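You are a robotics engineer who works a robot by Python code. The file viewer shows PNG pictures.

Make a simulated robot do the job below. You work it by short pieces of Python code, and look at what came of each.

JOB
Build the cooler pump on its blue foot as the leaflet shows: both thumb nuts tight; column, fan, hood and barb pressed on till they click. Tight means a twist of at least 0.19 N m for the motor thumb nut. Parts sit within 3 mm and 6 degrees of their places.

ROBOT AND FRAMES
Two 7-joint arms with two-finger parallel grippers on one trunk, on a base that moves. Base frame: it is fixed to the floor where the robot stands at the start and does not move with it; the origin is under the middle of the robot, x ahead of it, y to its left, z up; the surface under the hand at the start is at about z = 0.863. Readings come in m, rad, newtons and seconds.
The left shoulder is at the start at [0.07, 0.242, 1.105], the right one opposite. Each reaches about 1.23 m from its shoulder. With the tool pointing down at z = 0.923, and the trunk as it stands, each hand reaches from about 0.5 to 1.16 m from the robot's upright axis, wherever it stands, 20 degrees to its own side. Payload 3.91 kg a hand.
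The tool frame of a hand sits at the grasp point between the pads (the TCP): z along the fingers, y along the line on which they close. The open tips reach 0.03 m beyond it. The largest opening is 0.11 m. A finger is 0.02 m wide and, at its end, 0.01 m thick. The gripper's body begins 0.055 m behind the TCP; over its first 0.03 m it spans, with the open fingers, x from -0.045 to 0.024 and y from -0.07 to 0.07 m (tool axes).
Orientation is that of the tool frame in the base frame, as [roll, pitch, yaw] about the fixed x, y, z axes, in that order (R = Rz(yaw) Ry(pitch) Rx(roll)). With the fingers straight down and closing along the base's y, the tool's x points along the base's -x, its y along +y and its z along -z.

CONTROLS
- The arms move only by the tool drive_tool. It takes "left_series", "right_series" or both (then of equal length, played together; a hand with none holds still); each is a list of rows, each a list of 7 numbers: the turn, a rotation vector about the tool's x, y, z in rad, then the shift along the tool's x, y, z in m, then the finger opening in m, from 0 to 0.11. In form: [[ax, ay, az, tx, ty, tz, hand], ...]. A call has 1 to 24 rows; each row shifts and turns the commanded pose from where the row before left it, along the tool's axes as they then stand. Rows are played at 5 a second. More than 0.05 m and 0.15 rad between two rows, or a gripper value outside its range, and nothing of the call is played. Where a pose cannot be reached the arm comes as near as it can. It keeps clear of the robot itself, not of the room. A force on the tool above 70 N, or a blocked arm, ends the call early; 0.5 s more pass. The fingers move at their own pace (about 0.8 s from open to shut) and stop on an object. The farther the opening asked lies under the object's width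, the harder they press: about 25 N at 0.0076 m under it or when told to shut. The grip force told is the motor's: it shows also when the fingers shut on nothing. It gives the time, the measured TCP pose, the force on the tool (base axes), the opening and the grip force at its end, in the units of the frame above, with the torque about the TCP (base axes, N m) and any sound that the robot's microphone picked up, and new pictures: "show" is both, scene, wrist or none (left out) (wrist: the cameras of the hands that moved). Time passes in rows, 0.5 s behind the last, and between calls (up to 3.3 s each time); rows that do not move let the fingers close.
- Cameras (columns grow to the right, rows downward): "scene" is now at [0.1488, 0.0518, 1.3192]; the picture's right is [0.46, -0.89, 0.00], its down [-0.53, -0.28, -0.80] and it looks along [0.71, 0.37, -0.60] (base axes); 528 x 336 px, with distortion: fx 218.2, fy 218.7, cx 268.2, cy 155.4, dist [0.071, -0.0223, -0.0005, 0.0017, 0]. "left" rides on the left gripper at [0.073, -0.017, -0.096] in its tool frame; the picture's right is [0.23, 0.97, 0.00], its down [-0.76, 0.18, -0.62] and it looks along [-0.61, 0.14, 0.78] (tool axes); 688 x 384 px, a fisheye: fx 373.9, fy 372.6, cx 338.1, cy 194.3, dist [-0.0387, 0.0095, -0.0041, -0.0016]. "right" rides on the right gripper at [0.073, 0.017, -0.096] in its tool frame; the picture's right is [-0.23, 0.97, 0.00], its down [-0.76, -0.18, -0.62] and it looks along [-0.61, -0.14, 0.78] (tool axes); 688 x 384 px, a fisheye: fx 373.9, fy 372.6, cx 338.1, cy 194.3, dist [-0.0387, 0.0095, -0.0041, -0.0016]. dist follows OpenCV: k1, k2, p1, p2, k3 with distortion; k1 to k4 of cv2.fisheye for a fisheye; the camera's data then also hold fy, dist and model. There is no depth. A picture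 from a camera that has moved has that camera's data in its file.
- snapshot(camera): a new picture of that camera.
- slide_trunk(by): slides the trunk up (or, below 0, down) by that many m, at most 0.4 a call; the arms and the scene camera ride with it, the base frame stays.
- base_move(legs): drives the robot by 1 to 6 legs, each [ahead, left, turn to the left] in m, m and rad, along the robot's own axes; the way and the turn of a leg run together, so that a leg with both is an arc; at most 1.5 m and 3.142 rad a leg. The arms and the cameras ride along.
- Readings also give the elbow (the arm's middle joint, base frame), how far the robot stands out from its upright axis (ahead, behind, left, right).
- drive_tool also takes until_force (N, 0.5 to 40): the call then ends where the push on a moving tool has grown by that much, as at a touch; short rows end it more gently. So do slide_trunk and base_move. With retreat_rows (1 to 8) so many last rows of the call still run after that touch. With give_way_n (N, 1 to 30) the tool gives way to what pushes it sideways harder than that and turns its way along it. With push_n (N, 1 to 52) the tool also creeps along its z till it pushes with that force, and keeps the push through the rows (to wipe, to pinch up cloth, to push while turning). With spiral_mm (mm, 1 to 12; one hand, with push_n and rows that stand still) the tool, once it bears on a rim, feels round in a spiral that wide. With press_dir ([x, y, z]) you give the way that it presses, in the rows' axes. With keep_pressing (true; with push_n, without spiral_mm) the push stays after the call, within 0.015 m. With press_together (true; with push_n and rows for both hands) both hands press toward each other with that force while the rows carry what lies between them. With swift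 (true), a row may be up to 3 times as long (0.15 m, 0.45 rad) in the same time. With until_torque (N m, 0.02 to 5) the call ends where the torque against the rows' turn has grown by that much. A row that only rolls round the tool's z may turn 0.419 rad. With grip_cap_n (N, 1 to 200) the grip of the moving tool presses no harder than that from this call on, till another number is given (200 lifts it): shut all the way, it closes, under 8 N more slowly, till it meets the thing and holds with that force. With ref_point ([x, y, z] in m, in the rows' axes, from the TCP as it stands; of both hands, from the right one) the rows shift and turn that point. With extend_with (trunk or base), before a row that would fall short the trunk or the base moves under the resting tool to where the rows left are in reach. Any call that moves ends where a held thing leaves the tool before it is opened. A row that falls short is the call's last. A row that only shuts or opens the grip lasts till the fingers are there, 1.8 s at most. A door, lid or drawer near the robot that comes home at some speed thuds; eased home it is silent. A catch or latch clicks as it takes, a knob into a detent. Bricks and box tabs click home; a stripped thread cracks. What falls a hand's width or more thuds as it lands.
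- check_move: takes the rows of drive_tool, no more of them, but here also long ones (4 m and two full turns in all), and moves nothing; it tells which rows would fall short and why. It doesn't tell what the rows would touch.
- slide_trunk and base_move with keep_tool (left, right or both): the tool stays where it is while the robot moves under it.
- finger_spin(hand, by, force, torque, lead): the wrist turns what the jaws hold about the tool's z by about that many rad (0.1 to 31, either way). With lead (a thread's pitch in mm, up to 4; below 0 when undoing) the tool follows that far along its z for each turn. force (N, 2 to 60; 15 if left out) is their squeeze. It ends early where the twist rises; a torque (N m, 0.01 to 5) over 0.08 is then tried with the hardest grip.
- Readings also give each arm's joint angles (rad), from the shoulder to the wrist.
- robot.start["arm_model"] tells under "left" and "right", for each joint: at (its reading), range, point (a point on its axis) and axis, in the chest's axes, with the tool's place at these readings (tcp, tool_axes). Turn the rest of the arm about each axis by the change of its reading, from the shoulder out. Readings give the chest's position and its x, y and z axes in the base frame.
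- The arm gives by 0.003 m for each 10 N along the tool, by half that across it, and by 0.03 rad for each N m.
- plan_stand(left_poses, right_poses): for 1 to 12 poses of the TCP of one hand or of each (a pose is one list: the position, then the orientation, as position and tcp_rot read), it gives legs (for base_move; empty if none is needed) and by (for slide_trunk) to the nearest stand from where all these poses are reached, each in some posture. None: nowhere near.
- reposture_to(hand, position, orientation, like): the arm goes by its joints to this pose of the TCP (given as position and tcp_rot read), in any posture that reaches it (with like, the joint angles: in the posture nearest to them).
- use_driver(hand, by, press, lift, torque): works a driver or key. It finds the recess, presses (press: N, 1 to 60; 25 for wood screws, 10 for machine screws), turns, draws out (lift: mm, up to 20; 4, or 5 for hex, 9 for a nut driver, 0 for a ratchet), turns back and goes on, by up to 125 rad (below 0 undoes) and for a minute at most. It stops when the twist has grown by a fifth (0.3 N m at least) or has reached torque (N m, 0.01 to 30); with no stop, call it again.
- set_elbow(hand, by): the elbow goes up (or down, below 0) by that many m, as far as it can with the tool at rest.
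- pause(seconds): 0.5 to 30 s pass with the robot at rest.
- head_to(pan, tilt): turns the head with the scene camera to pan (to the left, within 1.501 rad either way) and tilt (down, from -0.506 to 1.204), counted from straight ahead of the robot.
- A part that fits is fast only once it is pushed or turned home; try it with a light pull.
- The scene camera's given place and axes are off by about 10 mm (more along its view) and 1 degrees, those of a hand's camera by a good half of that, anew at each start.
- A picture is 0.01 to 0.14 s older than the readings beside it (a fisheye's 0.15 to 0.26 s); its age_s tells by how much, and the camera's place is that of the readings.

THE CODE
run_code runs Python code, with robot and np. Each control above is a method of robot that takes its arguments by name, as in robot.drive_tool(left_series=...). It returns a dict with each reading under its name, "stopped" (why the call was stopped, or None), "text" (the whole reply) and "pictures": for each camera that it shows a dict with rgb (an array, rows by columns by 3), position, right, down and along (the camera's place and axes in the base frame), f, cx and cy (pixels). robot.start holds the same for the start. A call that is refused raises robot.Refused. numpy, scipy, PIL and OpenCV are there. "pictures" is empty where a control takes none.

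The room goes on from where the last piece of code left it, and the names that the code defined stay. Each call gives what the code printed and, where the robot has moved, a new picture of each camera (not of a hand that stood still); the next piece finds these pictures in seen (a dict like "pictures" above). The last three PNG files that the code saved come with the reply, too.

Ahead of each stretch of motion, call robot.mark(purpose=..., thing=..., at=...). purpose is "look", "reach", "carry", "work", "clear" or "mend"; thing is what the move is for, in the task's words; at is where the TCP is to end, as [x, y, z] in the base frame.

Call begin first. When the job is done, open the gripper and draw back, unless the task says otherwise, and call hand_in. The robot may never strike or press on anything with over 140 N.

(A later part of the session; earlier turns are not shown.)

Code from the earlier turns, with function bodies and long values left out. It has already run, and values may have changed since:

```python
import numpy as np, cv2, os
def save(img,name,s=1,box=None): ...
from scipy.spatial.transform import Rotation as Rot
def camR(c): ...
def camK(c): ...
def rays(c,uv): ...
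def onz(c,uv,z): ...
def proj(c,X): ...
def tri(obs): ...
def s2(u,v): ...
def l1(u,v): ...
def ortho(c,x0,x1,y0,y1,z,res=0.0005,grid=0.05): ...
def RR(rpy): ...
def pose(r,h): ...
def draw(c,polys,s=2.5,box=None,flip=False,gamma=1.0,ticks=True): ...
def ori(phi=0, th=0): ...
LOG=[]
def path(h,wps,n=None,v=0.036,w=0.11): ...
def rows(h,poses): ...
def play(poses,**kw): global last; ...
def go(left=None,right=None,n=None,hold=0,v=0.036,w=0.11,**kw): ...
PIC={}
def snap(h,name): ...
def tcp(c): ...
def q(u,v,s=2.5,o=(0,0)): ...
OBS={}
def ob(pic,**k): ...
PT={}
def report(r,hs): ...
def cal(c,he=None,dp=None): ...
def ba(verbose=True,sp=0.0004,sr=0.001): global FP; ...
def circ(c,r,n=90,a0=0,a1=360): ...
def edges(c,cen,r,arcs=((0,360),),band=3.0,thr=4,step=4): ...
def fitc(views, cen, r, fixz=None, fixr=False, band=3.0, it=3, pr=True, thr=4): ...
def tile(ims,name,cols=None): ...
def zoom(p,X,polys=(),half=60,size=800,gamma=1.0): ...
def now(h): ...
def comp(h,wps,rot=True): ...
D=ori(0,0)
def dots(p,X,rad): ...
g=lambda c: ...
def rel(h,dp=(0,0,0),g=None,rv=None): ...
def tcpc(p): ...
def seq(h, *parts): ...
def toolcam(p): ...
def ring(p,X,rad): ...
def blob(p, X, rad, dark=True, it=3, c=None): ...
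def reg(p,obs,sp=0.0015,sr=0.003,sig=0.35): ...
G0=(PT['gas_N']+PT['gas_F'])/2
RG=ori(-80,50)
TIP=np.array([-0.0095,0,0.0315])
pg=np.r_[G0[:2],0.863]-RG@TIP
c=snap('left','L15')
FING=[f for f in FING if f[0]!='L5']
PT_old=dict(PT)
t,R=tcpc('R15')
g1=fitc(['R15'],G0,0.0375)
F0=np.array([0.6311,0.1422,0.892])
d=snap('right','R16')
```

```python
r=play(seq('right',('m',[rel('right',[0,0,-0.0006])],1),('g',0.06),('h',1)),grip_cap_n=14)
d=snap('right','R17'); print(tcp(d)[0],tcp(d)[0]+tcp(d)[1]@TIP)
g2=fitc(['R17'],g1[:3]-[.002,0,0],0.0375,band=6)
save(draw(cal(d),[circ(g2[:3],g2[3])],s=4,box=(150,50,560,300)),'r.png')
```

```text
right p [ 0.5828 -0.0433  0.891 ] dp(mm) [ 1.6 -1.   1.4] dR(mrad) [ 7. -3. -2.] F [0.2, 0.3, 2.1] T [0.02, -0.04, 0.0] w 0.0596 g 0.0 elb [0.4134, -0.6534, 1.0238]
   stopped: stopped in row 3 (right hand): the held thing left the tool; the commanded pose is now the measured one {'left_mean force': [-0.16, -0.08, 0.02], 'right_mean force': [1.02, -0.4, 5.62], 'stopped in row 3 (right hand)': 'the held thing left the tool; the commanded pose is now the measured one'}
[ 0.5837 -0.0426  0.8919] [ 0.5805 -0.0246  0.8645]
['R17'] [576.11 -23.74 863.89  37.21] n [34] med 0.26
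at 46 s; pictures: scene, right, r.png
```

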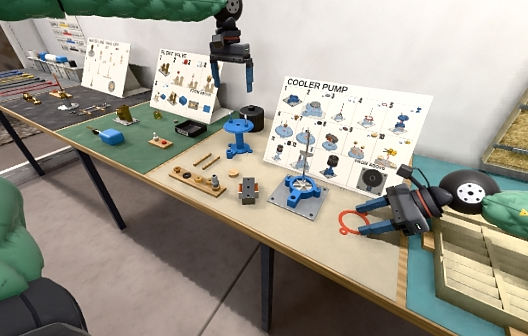

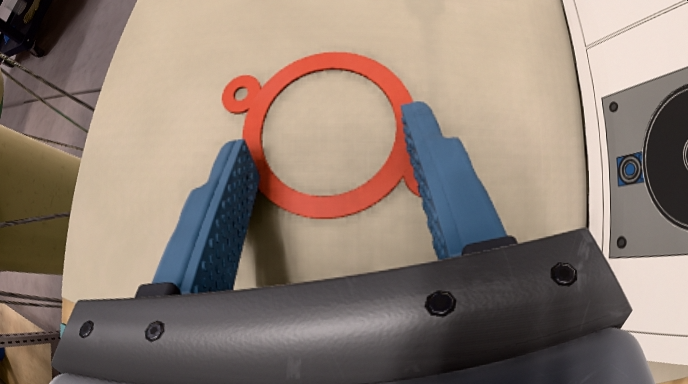

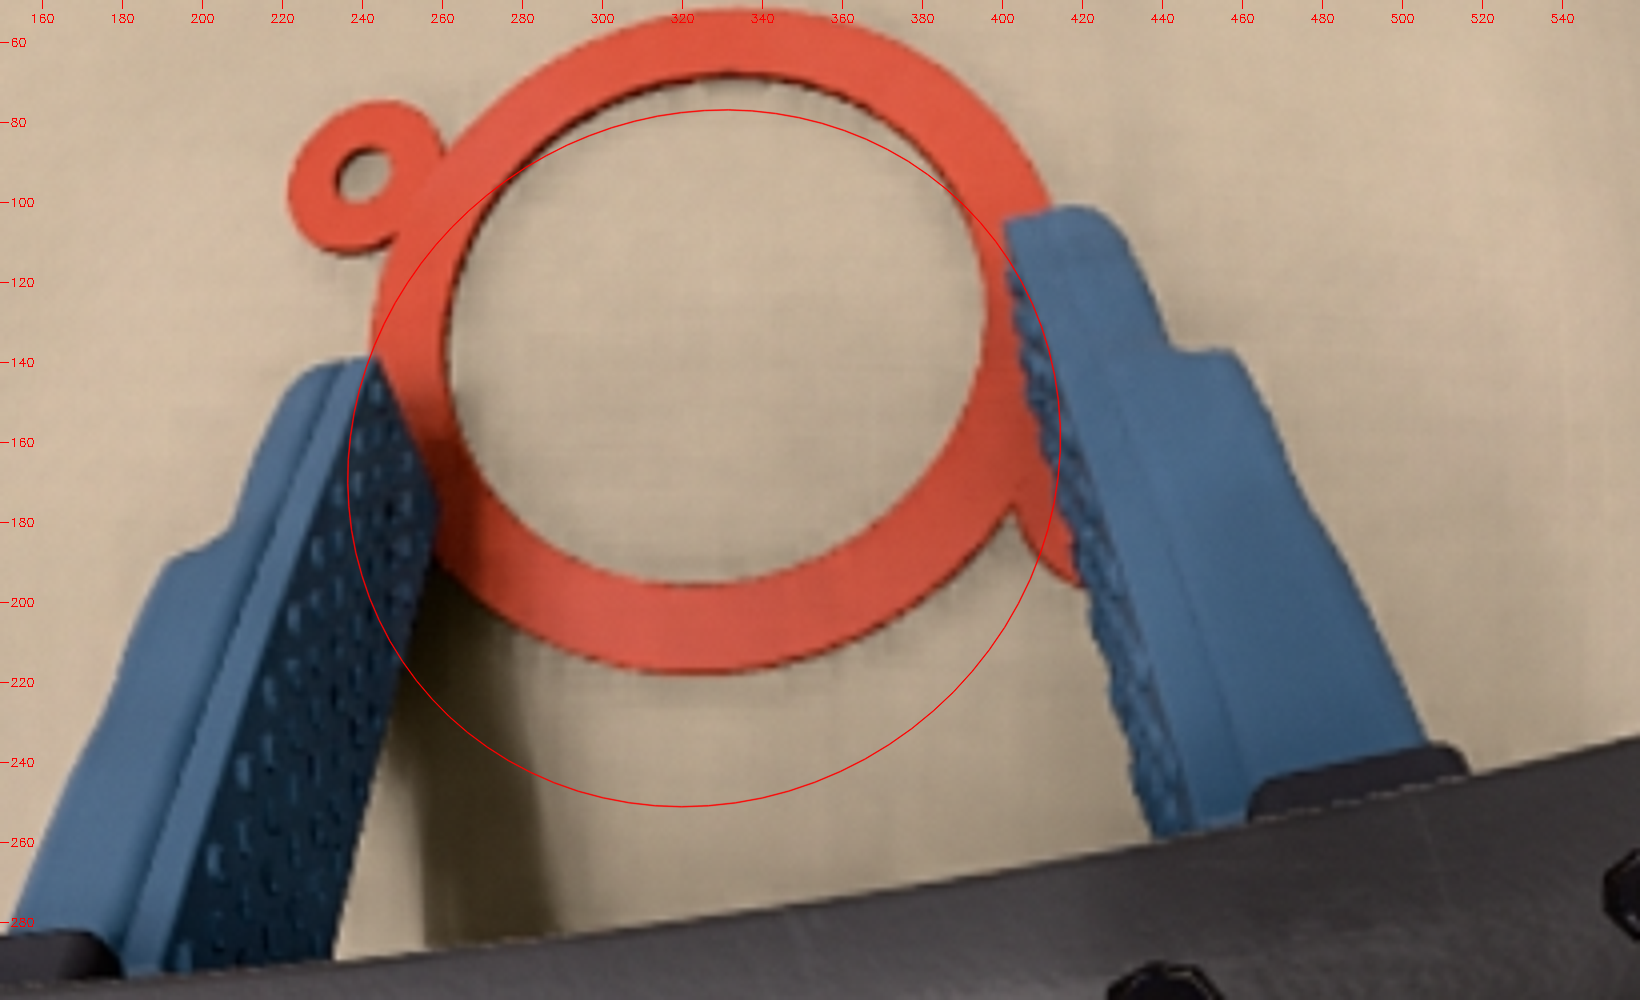

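```python
X=onz(cal('R17'),(328,127),0.865)
g2=fitc(['R17'],X,0.0283,band=5); g3=fitc([('R17',((30,120),(220,290)))],g2[:3],0.0375)
t,R=tcp(PIC['R17']); cn=t+R@TIP; dp=g2[:3]-cn; dp[2]=0; print(dp)
robot.mark(purpose='mend',thing='gasket',at=list(t+dp))
r=play(seq('right',('m',[rel('right',[0,0,0.007],0.062)],2),('m',[rel('right',dp+[0,0,0.005],0.085)],3),('h',2)),grip_cap_n=200)
d=snap('right','R18'); print(tcp(d)[0],tcp(d)[0]+tcp(d)[1]@TIP)
g2=fitc(['R18'],g2[:3],0.0375,band=8)
save(draw(cal(d),[circ(g2[:3],g2[3]),g2[:3]],s=4,box=(150,50,560,300)),'r.png')
```

```text
['R17'] [578.07 -11.43 865.    27.97] n [90] med 0.07
['R17'] [577.93 -11.11 865.    37.26] n [40] med 0.07
[-0.0024  0.0132  0.    ]
right p [ 0.582  -0.0298  0.8966] dp(mm) [1.6 0.3 0.6] dR(mrad) [-2.  1.  2.] F [-0.3, 0.0, 0.0] T [0.02, 0.01, -0.02] w 0.0848 g 0.0 elb [0.4214, -0.6438, 1.0252]
   stopped: None {'left_mean force': [0.2, 0.06, -0.07], 'right_mean force': [-0.06, 0.38, -0.34]}
[ 0.5803 -0.0299  0.8966] [ 0.5772 -0.012   0.8692]
['R18'] [576.36 -11.31 865.    37.34] n [82] med 0.09
at 47 s; pictures: scene, right, r.png
```

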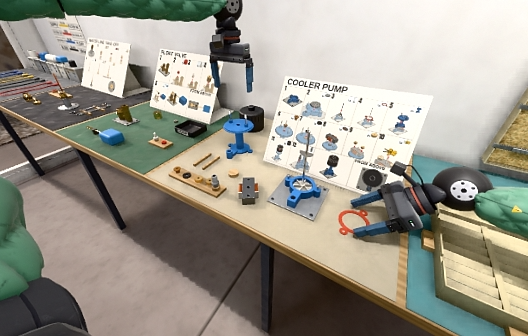

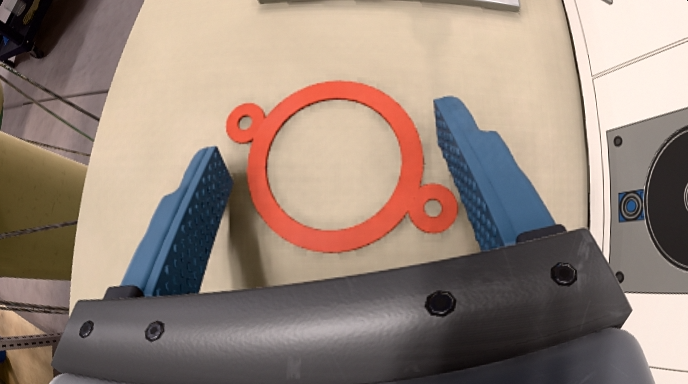

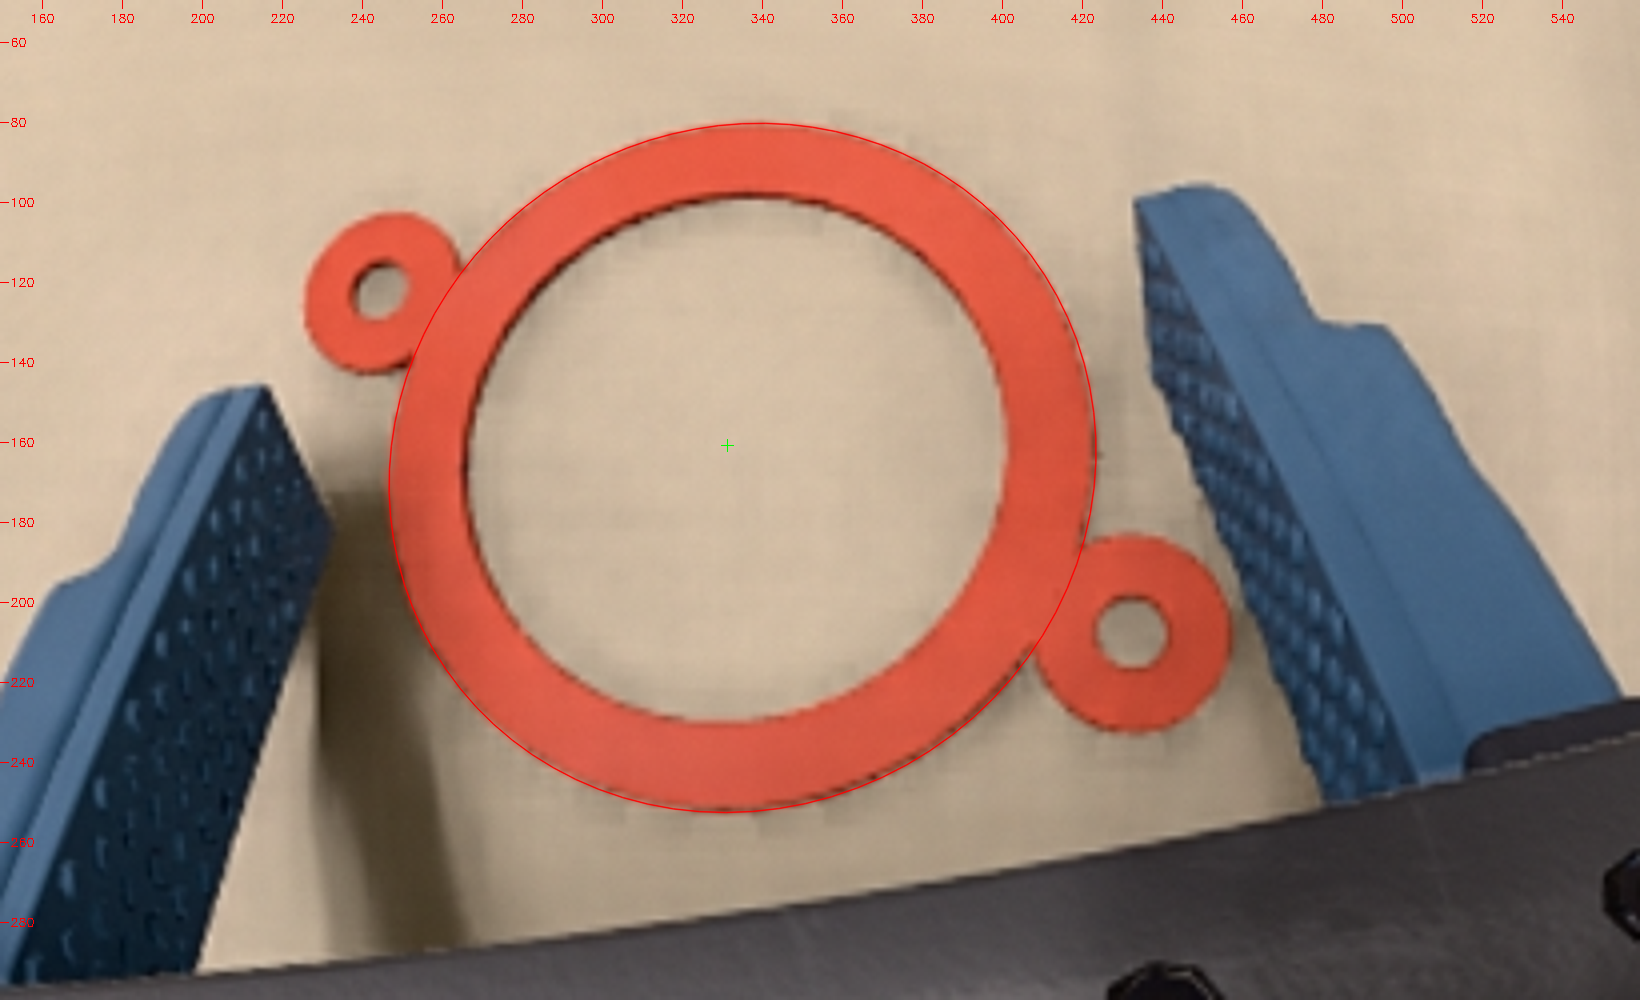

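```python
print(np.mean([l[1]['right_torque'] for l in LOG[1:15]],0))
r=play(seq('right',('m',[rel('right',[-0.001,0.0013,-0.0078],0.081)],4),('h',3)))
print(robot.pause(seconds=0.5)['right_torque'])
d=snap('right','R19'); print(tcp(d)[0],tcp(d)[0]+tcp(d)[1]@TIP,Rot.from_matrix(tcp(d)[1]@RG.T).as_rotvec())
for p in('R15','R16','R17','R18'): print(p,Rot.from_matrix(tcp(PIC[p])[1]@RG.T).as_rotvec(),Rot.from_matrix(PIC[p]['meas'][1]@RG.T).as_rotvec())
g2=fitc(['R19'],g2[:3],0.0375,band=8)
save(draw(cal(d),[g2[:3]],s=4,box=(150,50,560,300),gamma=0.7),'r.png')
```

```text
[-0.005  -0.0064 -0.0057]
right p [ 0.5779 -0.0288  0.8889] dp(mm) [-1.5 -0.   0.7] dR(mrad) [-2. -0.  2.] F [-0.5, -0.9, 3.2] T [0.05, -0.09, -0.05] w 0.0807 g 0.0 elb [0.4266, -0.6429, 1.0196]
   stopped: None {'left_mean force': [-0.11, 0.12, -0.03], 'right_mean force': [-0.26, -0.48, 3.03]}
[0.05, -0.06, -0.03]
[ 0.5802 -0.0294  0.8895] [ 0.577  -0.0114  0.8621] [0.0071 0.0011 0.0019]
R15 [-0.004  -0.0027  0.0005] [-0.0007  0.0003 -0.0029]
R16 [0.0038 0.0052 0.0007] [0.0034 0.0055 0.0015]
R17 [0.0094 0.0034 0.0009] [ 0.0101  0.0022 -0.0009]
R18 [ 0.0061  0.0005 -0.0005] [0.0079 0.0031 0.0007]
['R19'] [577.95 -12.17 865.    37.13] n [82] med 0.06
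at 49 s; pictures: scene, right, r.png
```

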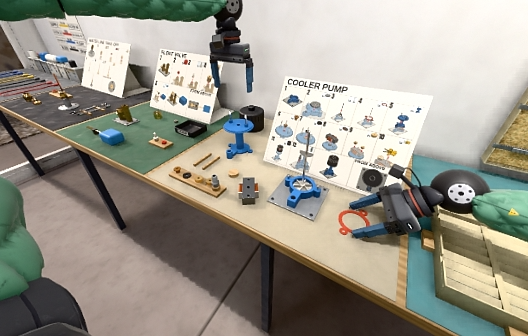

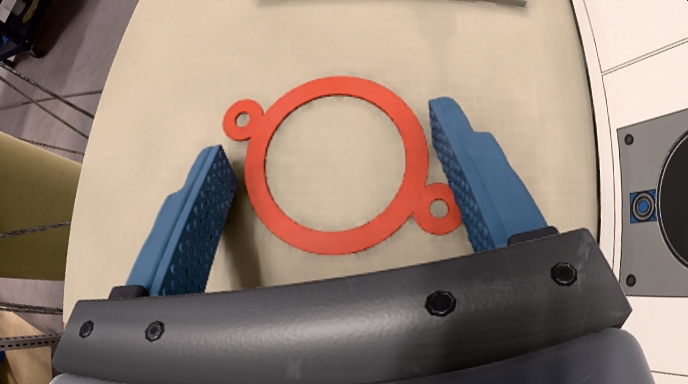

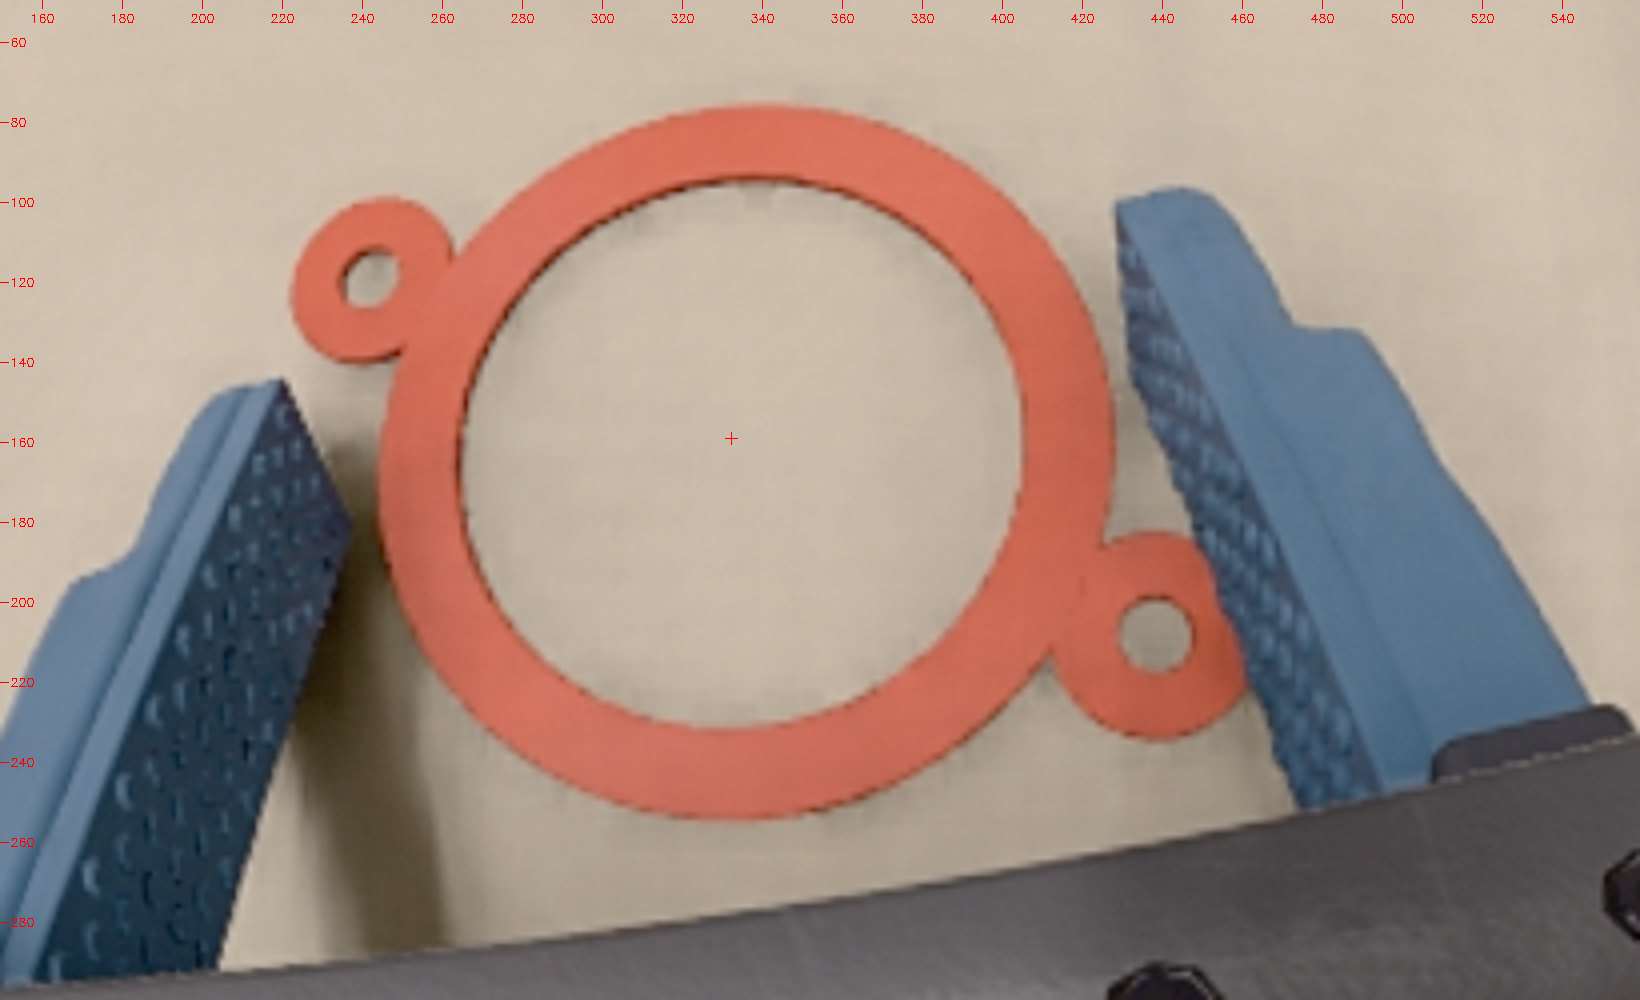

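```python
r=play(seq('right',('m',[rel('right',[0.0005,0,-0.0002],None,rv=[0.0005,-0.003,0])],1),('g',0.068),('h',2)),grip_cap_n=4)
d=snap('right','R20'); print(tcp(d)[0],tcp(d)[0]+tcp(d)[1]@TIP,Rot.from_matrix(tcp(d)[1]@RG.T).as_rotvec())
g2=fitc(['R20'],g2[:3],0.028,band=8)
save(draw(cal(d),[g2[:3]],s=4,box=(150,50,560,300),gamma=0.7),'r.png')
```

```text
right p [ 0.5816 -0.0294  0.8892] dp(mm) [ 1.7 -0.6  1.2] dR(mrad) [-0.  2.  2.] F [-0.4, -0.3, 3.7] T [0.03, -0.04, 0.0] w 0.0741 g 6.0 elb [0.4218, -0.6445, 1.0214]
   stopped: None {'left_mean force': [0.0, -0.28, -0.15], 'right_mean force': [-0.12, -0.67, 3.96]}
[ 0.5793 -0.0286  0.8892] [ 0.5761 -0.0106  0.8619] [0.0093 0.002  0.0036]
['R20'] [576.56 -11.48 865.    27.82] n [89] med 0.06
at 51 s; pictures: scene, right, r.png
```

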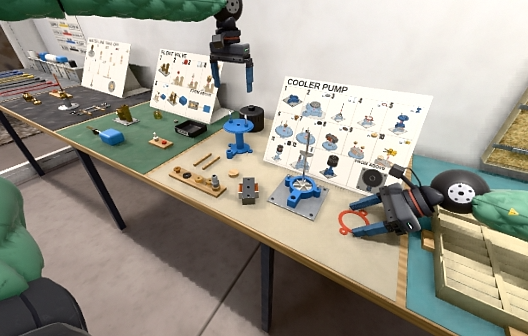

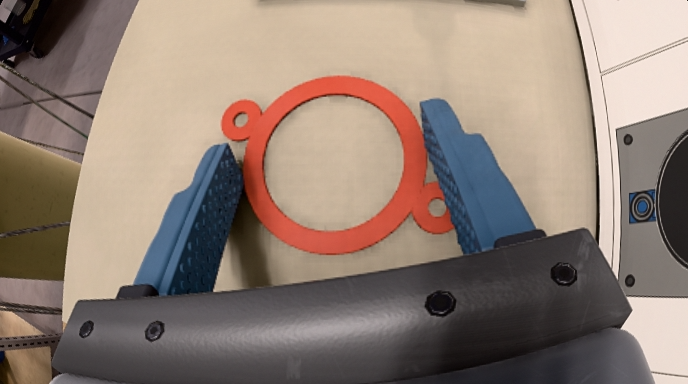

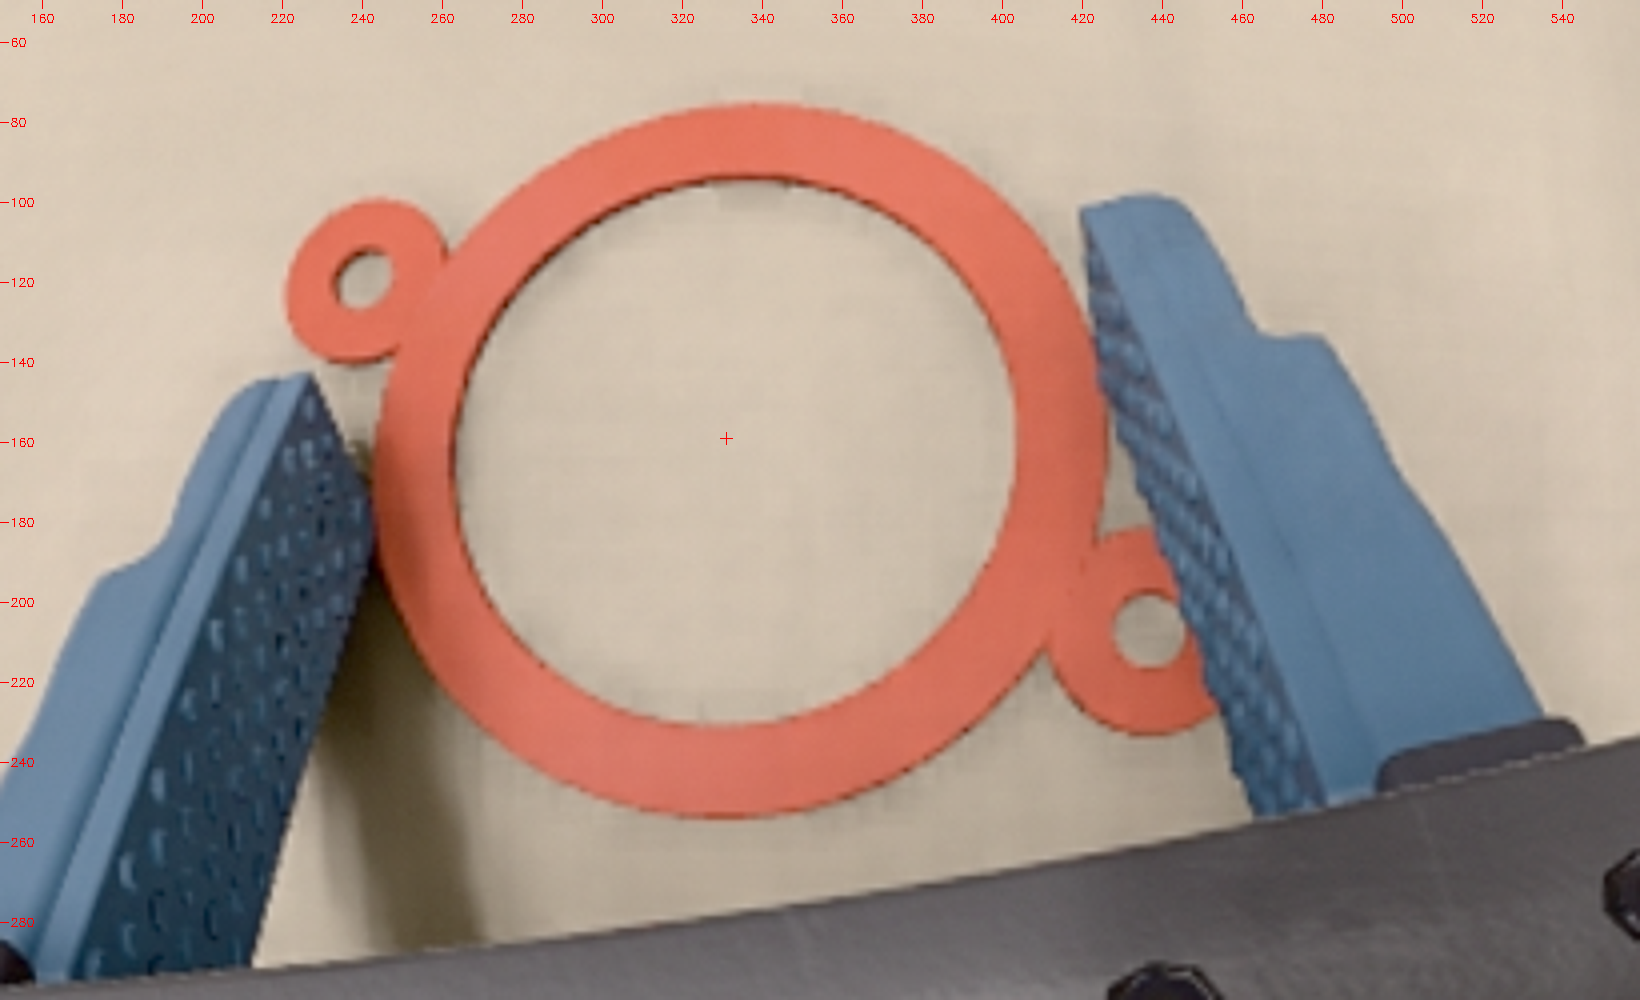

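```python
robot.mark(purpose='carry',thing='gasket',at=[0.616,0.133,0.92])
r=play(seq('right',('m',[rel('right',[0,0,0.025])],6)))
d=snap('right','R21'); print(tcp(d)[0],tcp(d)[0]+tcp(d)[1]@TIP,Rot.from_matrix(tcp(d)[1]@RG.T).as_rotvec())
t,R=tcp(d); g4=fitc(['R21'],t+R@TIP+[0,0,0.003],0.028,band=8)
save(draw(cal(d),[g4[:3]],s=4,box=(150,50,560,300),gamma=0.7),'r.png')
```

```text
right p [ 0.5795 -0.0282  0.9148] dp(mm) [-0.4  0.6  1.8] dR(mrad) [-2.  2. -1.] F [0.8, -0.5, -0.1] T [0.03, 0.02, -0.02] w 0.0741 g 5.6 elb [0.4245, -0.6425, 1.0312]
[ 0.5802 -0.0284  0.9139] [ 0.577  -0.0104  0.8866] [0.0084 0.0027 0.0007]
['R21'] [577.12 -10.75 889.56  28.34] n [90] med 0.12
at 52 s; pictures: scene, right, r.png
```

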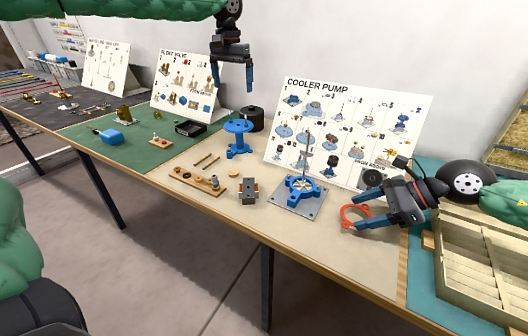

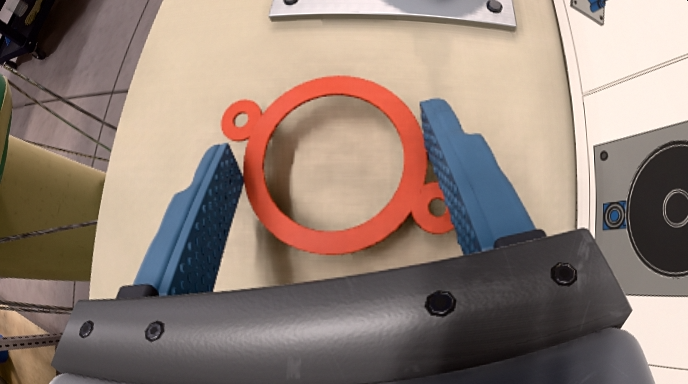

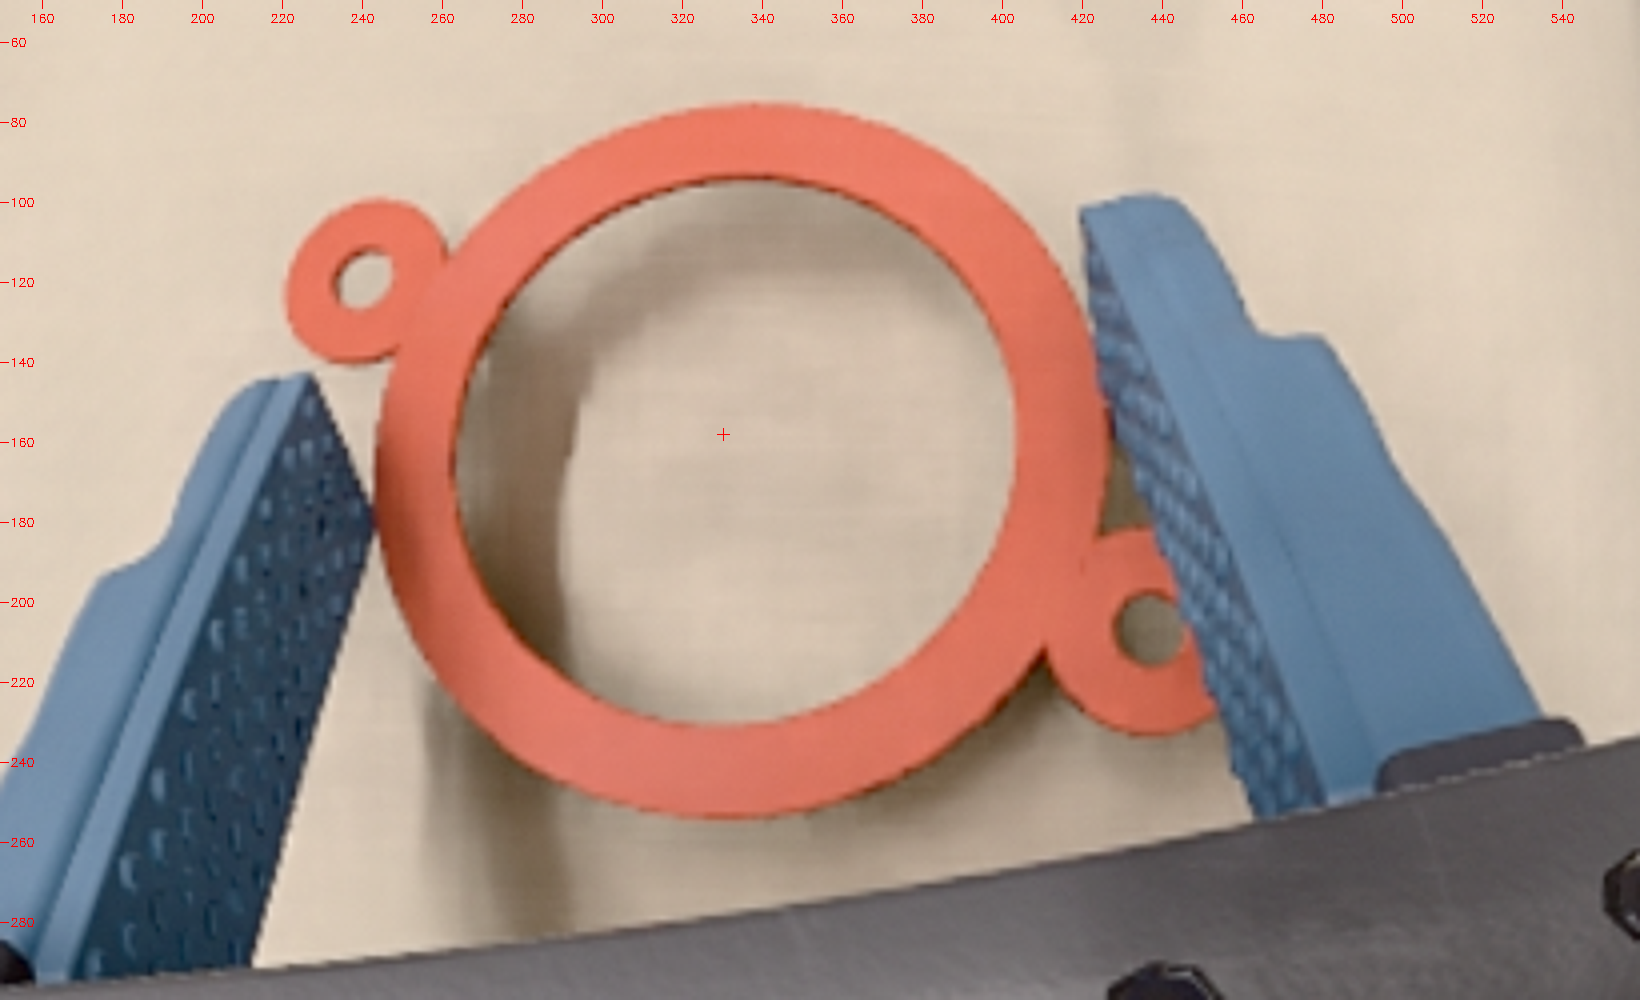

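```python
t,R=tcp(PIC['R20']); gc=fitc(['R20'],[g2[0],g2[1],0.8632],0.0282)
e1=fitc(['R20'],onz(cal('R20'),(240.4,119.6),0.8632),0.0035); e2=fitc([('R20',((90,300),))],onz(cal('R20'),(437,207),0.8632),0.0035)
ang=np.degrees(np.arctan2(*(e2-e1)[[1,0]])); print(ang,np.linalg.norm((e2-e1)[:2]),(e1+e2)/2)
GC=R.T@(gc[:3]-t); GE=[R.T@(e[:3]-t) for e in(e1,e2)]
pa=np.degrees(np.arctan2(*(PT['pinR']-PT['pinL'])[[1,0]])); print(pa,np.degrees(np.arctan2(*(PT['pl_FR']+PT['pl_NR']-PT['pl_FL']-PT['pl_NL'])[[1,0]])))
Rz=lambda a: Rot.from_euler('z',a,degrees=True).as_matrix()
RP=Rz(-96.2-ang)@R; RM=Rz((-96.2-ang)*0.6)@R
W=comp('right',[(np.array([0.585,0.02,1.05])-RM@GC,RM,None),(np.array([0.605,0.08,1.09])-Rz((-96.2-ang)*0.85)@R@GC,Rz((-96.2-ang)*0.85)@R,None),(np.array([0.627,0.14,1.085])-RP@GC,RP,None)])
pp=path('right',W,20)
print(robot.check_move(right_series=rows('right',pp+[(pp[-1][0]-[0,0,0.1],pp[-1][1],0.068),(pp[-1][0]-[0,0,0.195],pp[-1][1],0.068)]))['text'])
```

```text
['R20'] [576.21 -10.93 863.2   28.19] n [90] med 0.06
['R20'] [535.39   8.64 863.2    3.07] n [90] med 0.07
['R20'] [616.96 -30.47 863.2    3.35] n [53] med 0.05
-25.616211276752118 0.09045867950136555 [ 0.5762 -0.0109  0.8632  0.0032]
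-96.39375744295381 -96.07006267427853
every row is in reach
at 52 s; pictures: scene
```

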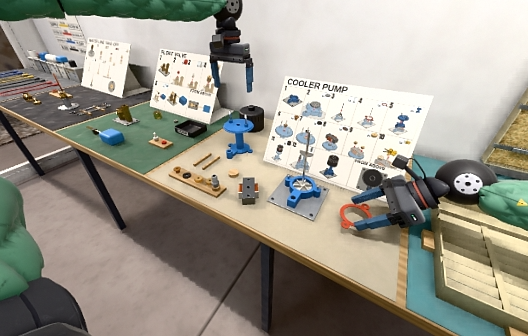

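```python
tx=robot.check_move(right_series=rows('right',pp+[(pp[-1][0]-[0,0,0.1],pp[-1][1],0.068),(pp[-1][0]-[0,0,0.195],pp[-1][1],0.068)]))['text']
assert 'every row' in tx and -32<ang<-20
r=play({'right':pp})
d=snap('right','R22'); t,R=tcp(d); print(t+R@GC)
save(draw(cal(d),[[F0[0],F0[1],1.0635],circ(F0,0.0377),t+R@GC],gamma=0.9),'r.png')
```

```text
right p [0.61   0.1307 1.1096] dp(mm) [-1.  -0.1 -0.5] dR(mrad) [ 2. -1. -0.] F [-0.5, -0.1, 0.5] T [0.01, 0.02, -0.01] w 0.074 g 5.4 elb [0.5674, -0.4369, 1.2116]
[0.6252 0.1386 1.0837]
at 56 s; pictures: scene, right, r.png
```

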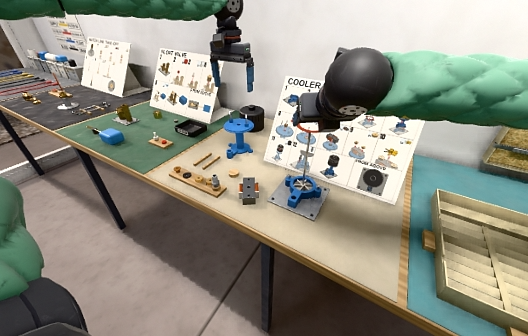

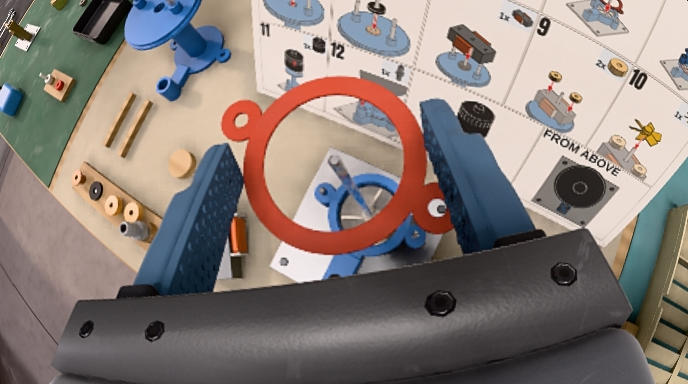

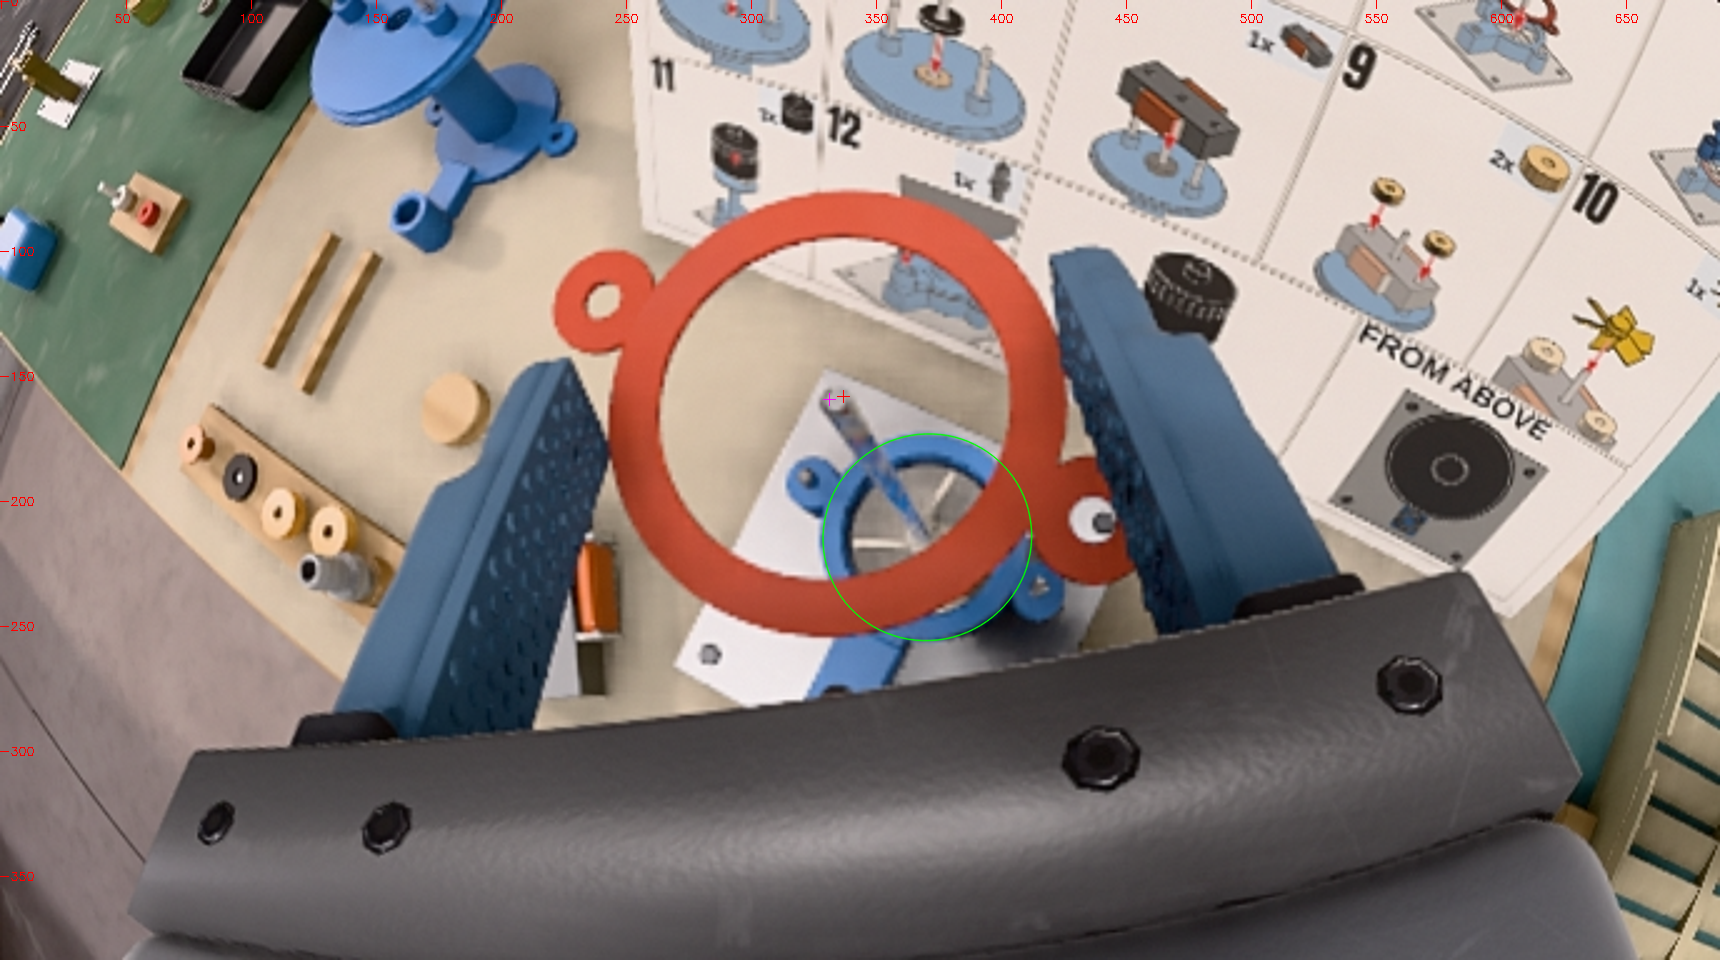

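```python
t,R=tcpc('R3')
up=RP.T@np.array([0,0,1.])
save(draw(cal('S3'),[[t+R@(GC+up*s) for s in np.linspace(0,0.172,10)],cal('R3')['position'],t],s=8,box=(370,100,528,240),gamma=0.6),'a.png')
```

```text
at 56 s; pictures: a.png
```

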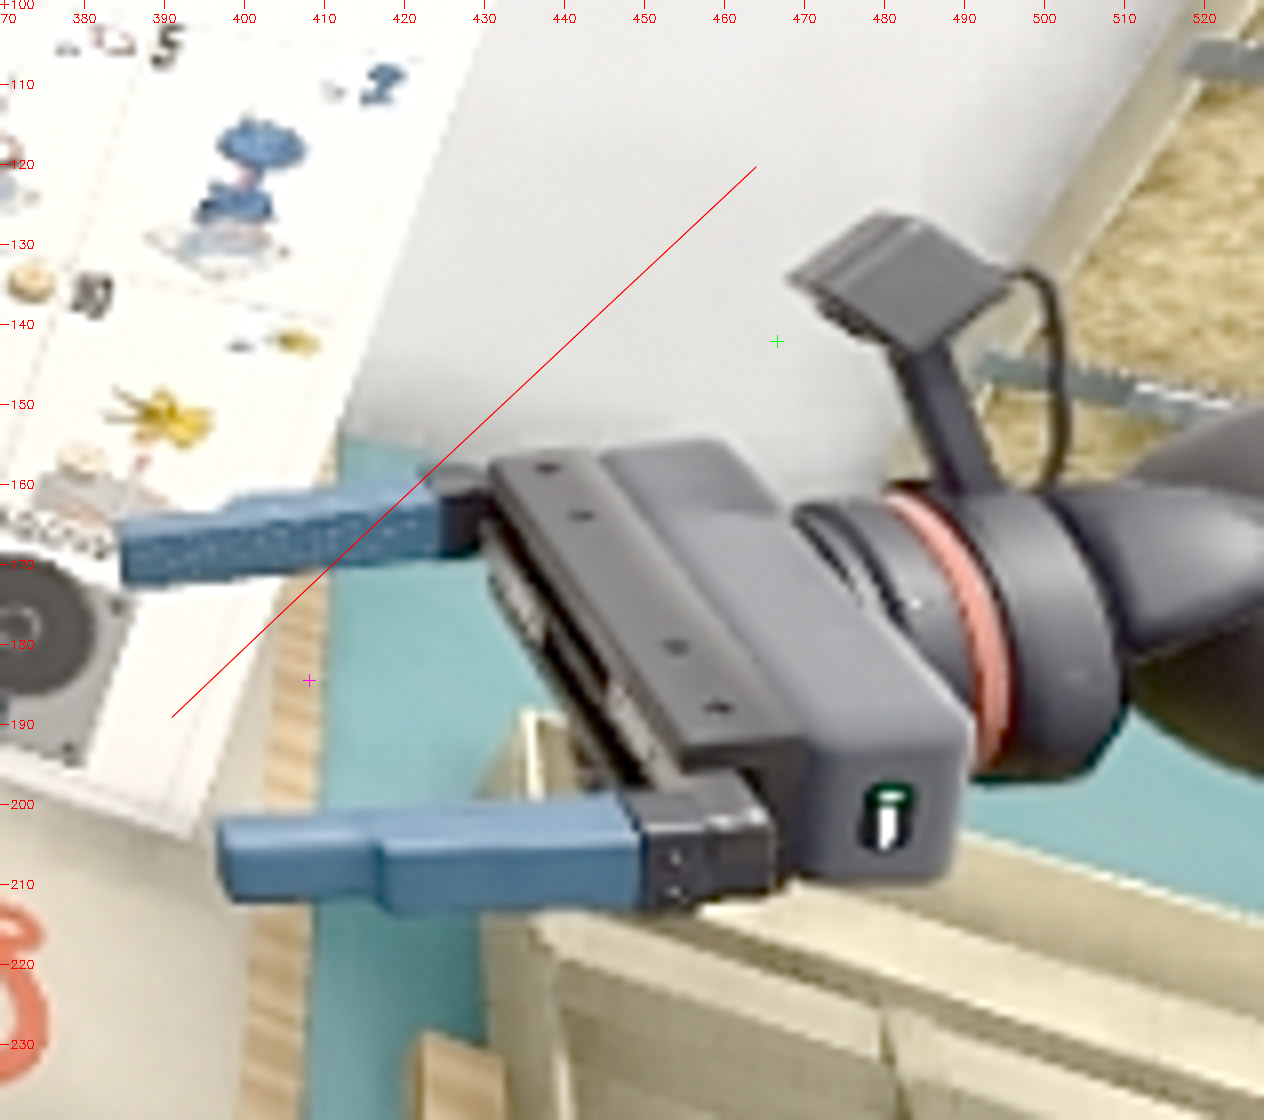

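```python
ob('R22',pl_NL=q(710,654),pl_FR=q(1104,523),col_sock=q(408,215),col_earR=q(561,133),bush=q(193,443),sling=q(239,477),nut2=q(279,513),nut1=q(328,532),barb=q(311,572),pinL=q(806,474),pinR=q(1042,584),leafL=q(644,230),leafR=q(1506,616))
reg('R22',[(n,OBS[n]['R22']) for n in OBS if 'R22' in OBS[n]])
t,R=tcpc('R22'); g=t+R@GC; dp=np.r_[F0[:2],0.912]-g; print(g,dp)
r=go(right=[rel('right',[0,0,-0.12]),rel('right',dp)],n=12,hold=2)
d=snap('right','R23'); t,R=tcp(d); print(t+R@GC)
save(draw(cal(d),[PT['pinL'],PT['pinR'],PT['pl_FL'],PT['pl_FR'],PT['pl_NL']],gamma=0.9),'r.png')
```

```text
reg R22 [-0.1 -0.2  1.7 -2.2  0.5  2.8] [-0.  -0.8 -1.3  2.3  0.4 -0.1  0.7 -0.  -0.1 -0.1 -0.5  0.5  0.1 -0.5 -0.5 -0.8  0.4 -0.1  0.1  0.1  0.3  0.3 -0.7  0.4  0.3  0.1]
[0.625  0.1382 1.0854] [ 0.0061  0.004  -0.1734]
right p [0.6186 0.1353 0.9371] dp(mm) [1.4 0.5 0.4] dR(mrad) [ 2. -2.  1.] F [0.0, -0.2, -0.2] T [0.02, 0.01, 0.0] w 0.074 g 5.4 elb [0.582, -0.4298, 1.0955]
   stopped: None {'left_mean force': [-0.35, -0.21, 0.04], 'right_mean force': [-0.37, -0.09, -0.22]}
[0.6332 0.145  0.9111]
at 59 s; pictures: scene, right, r.png
```

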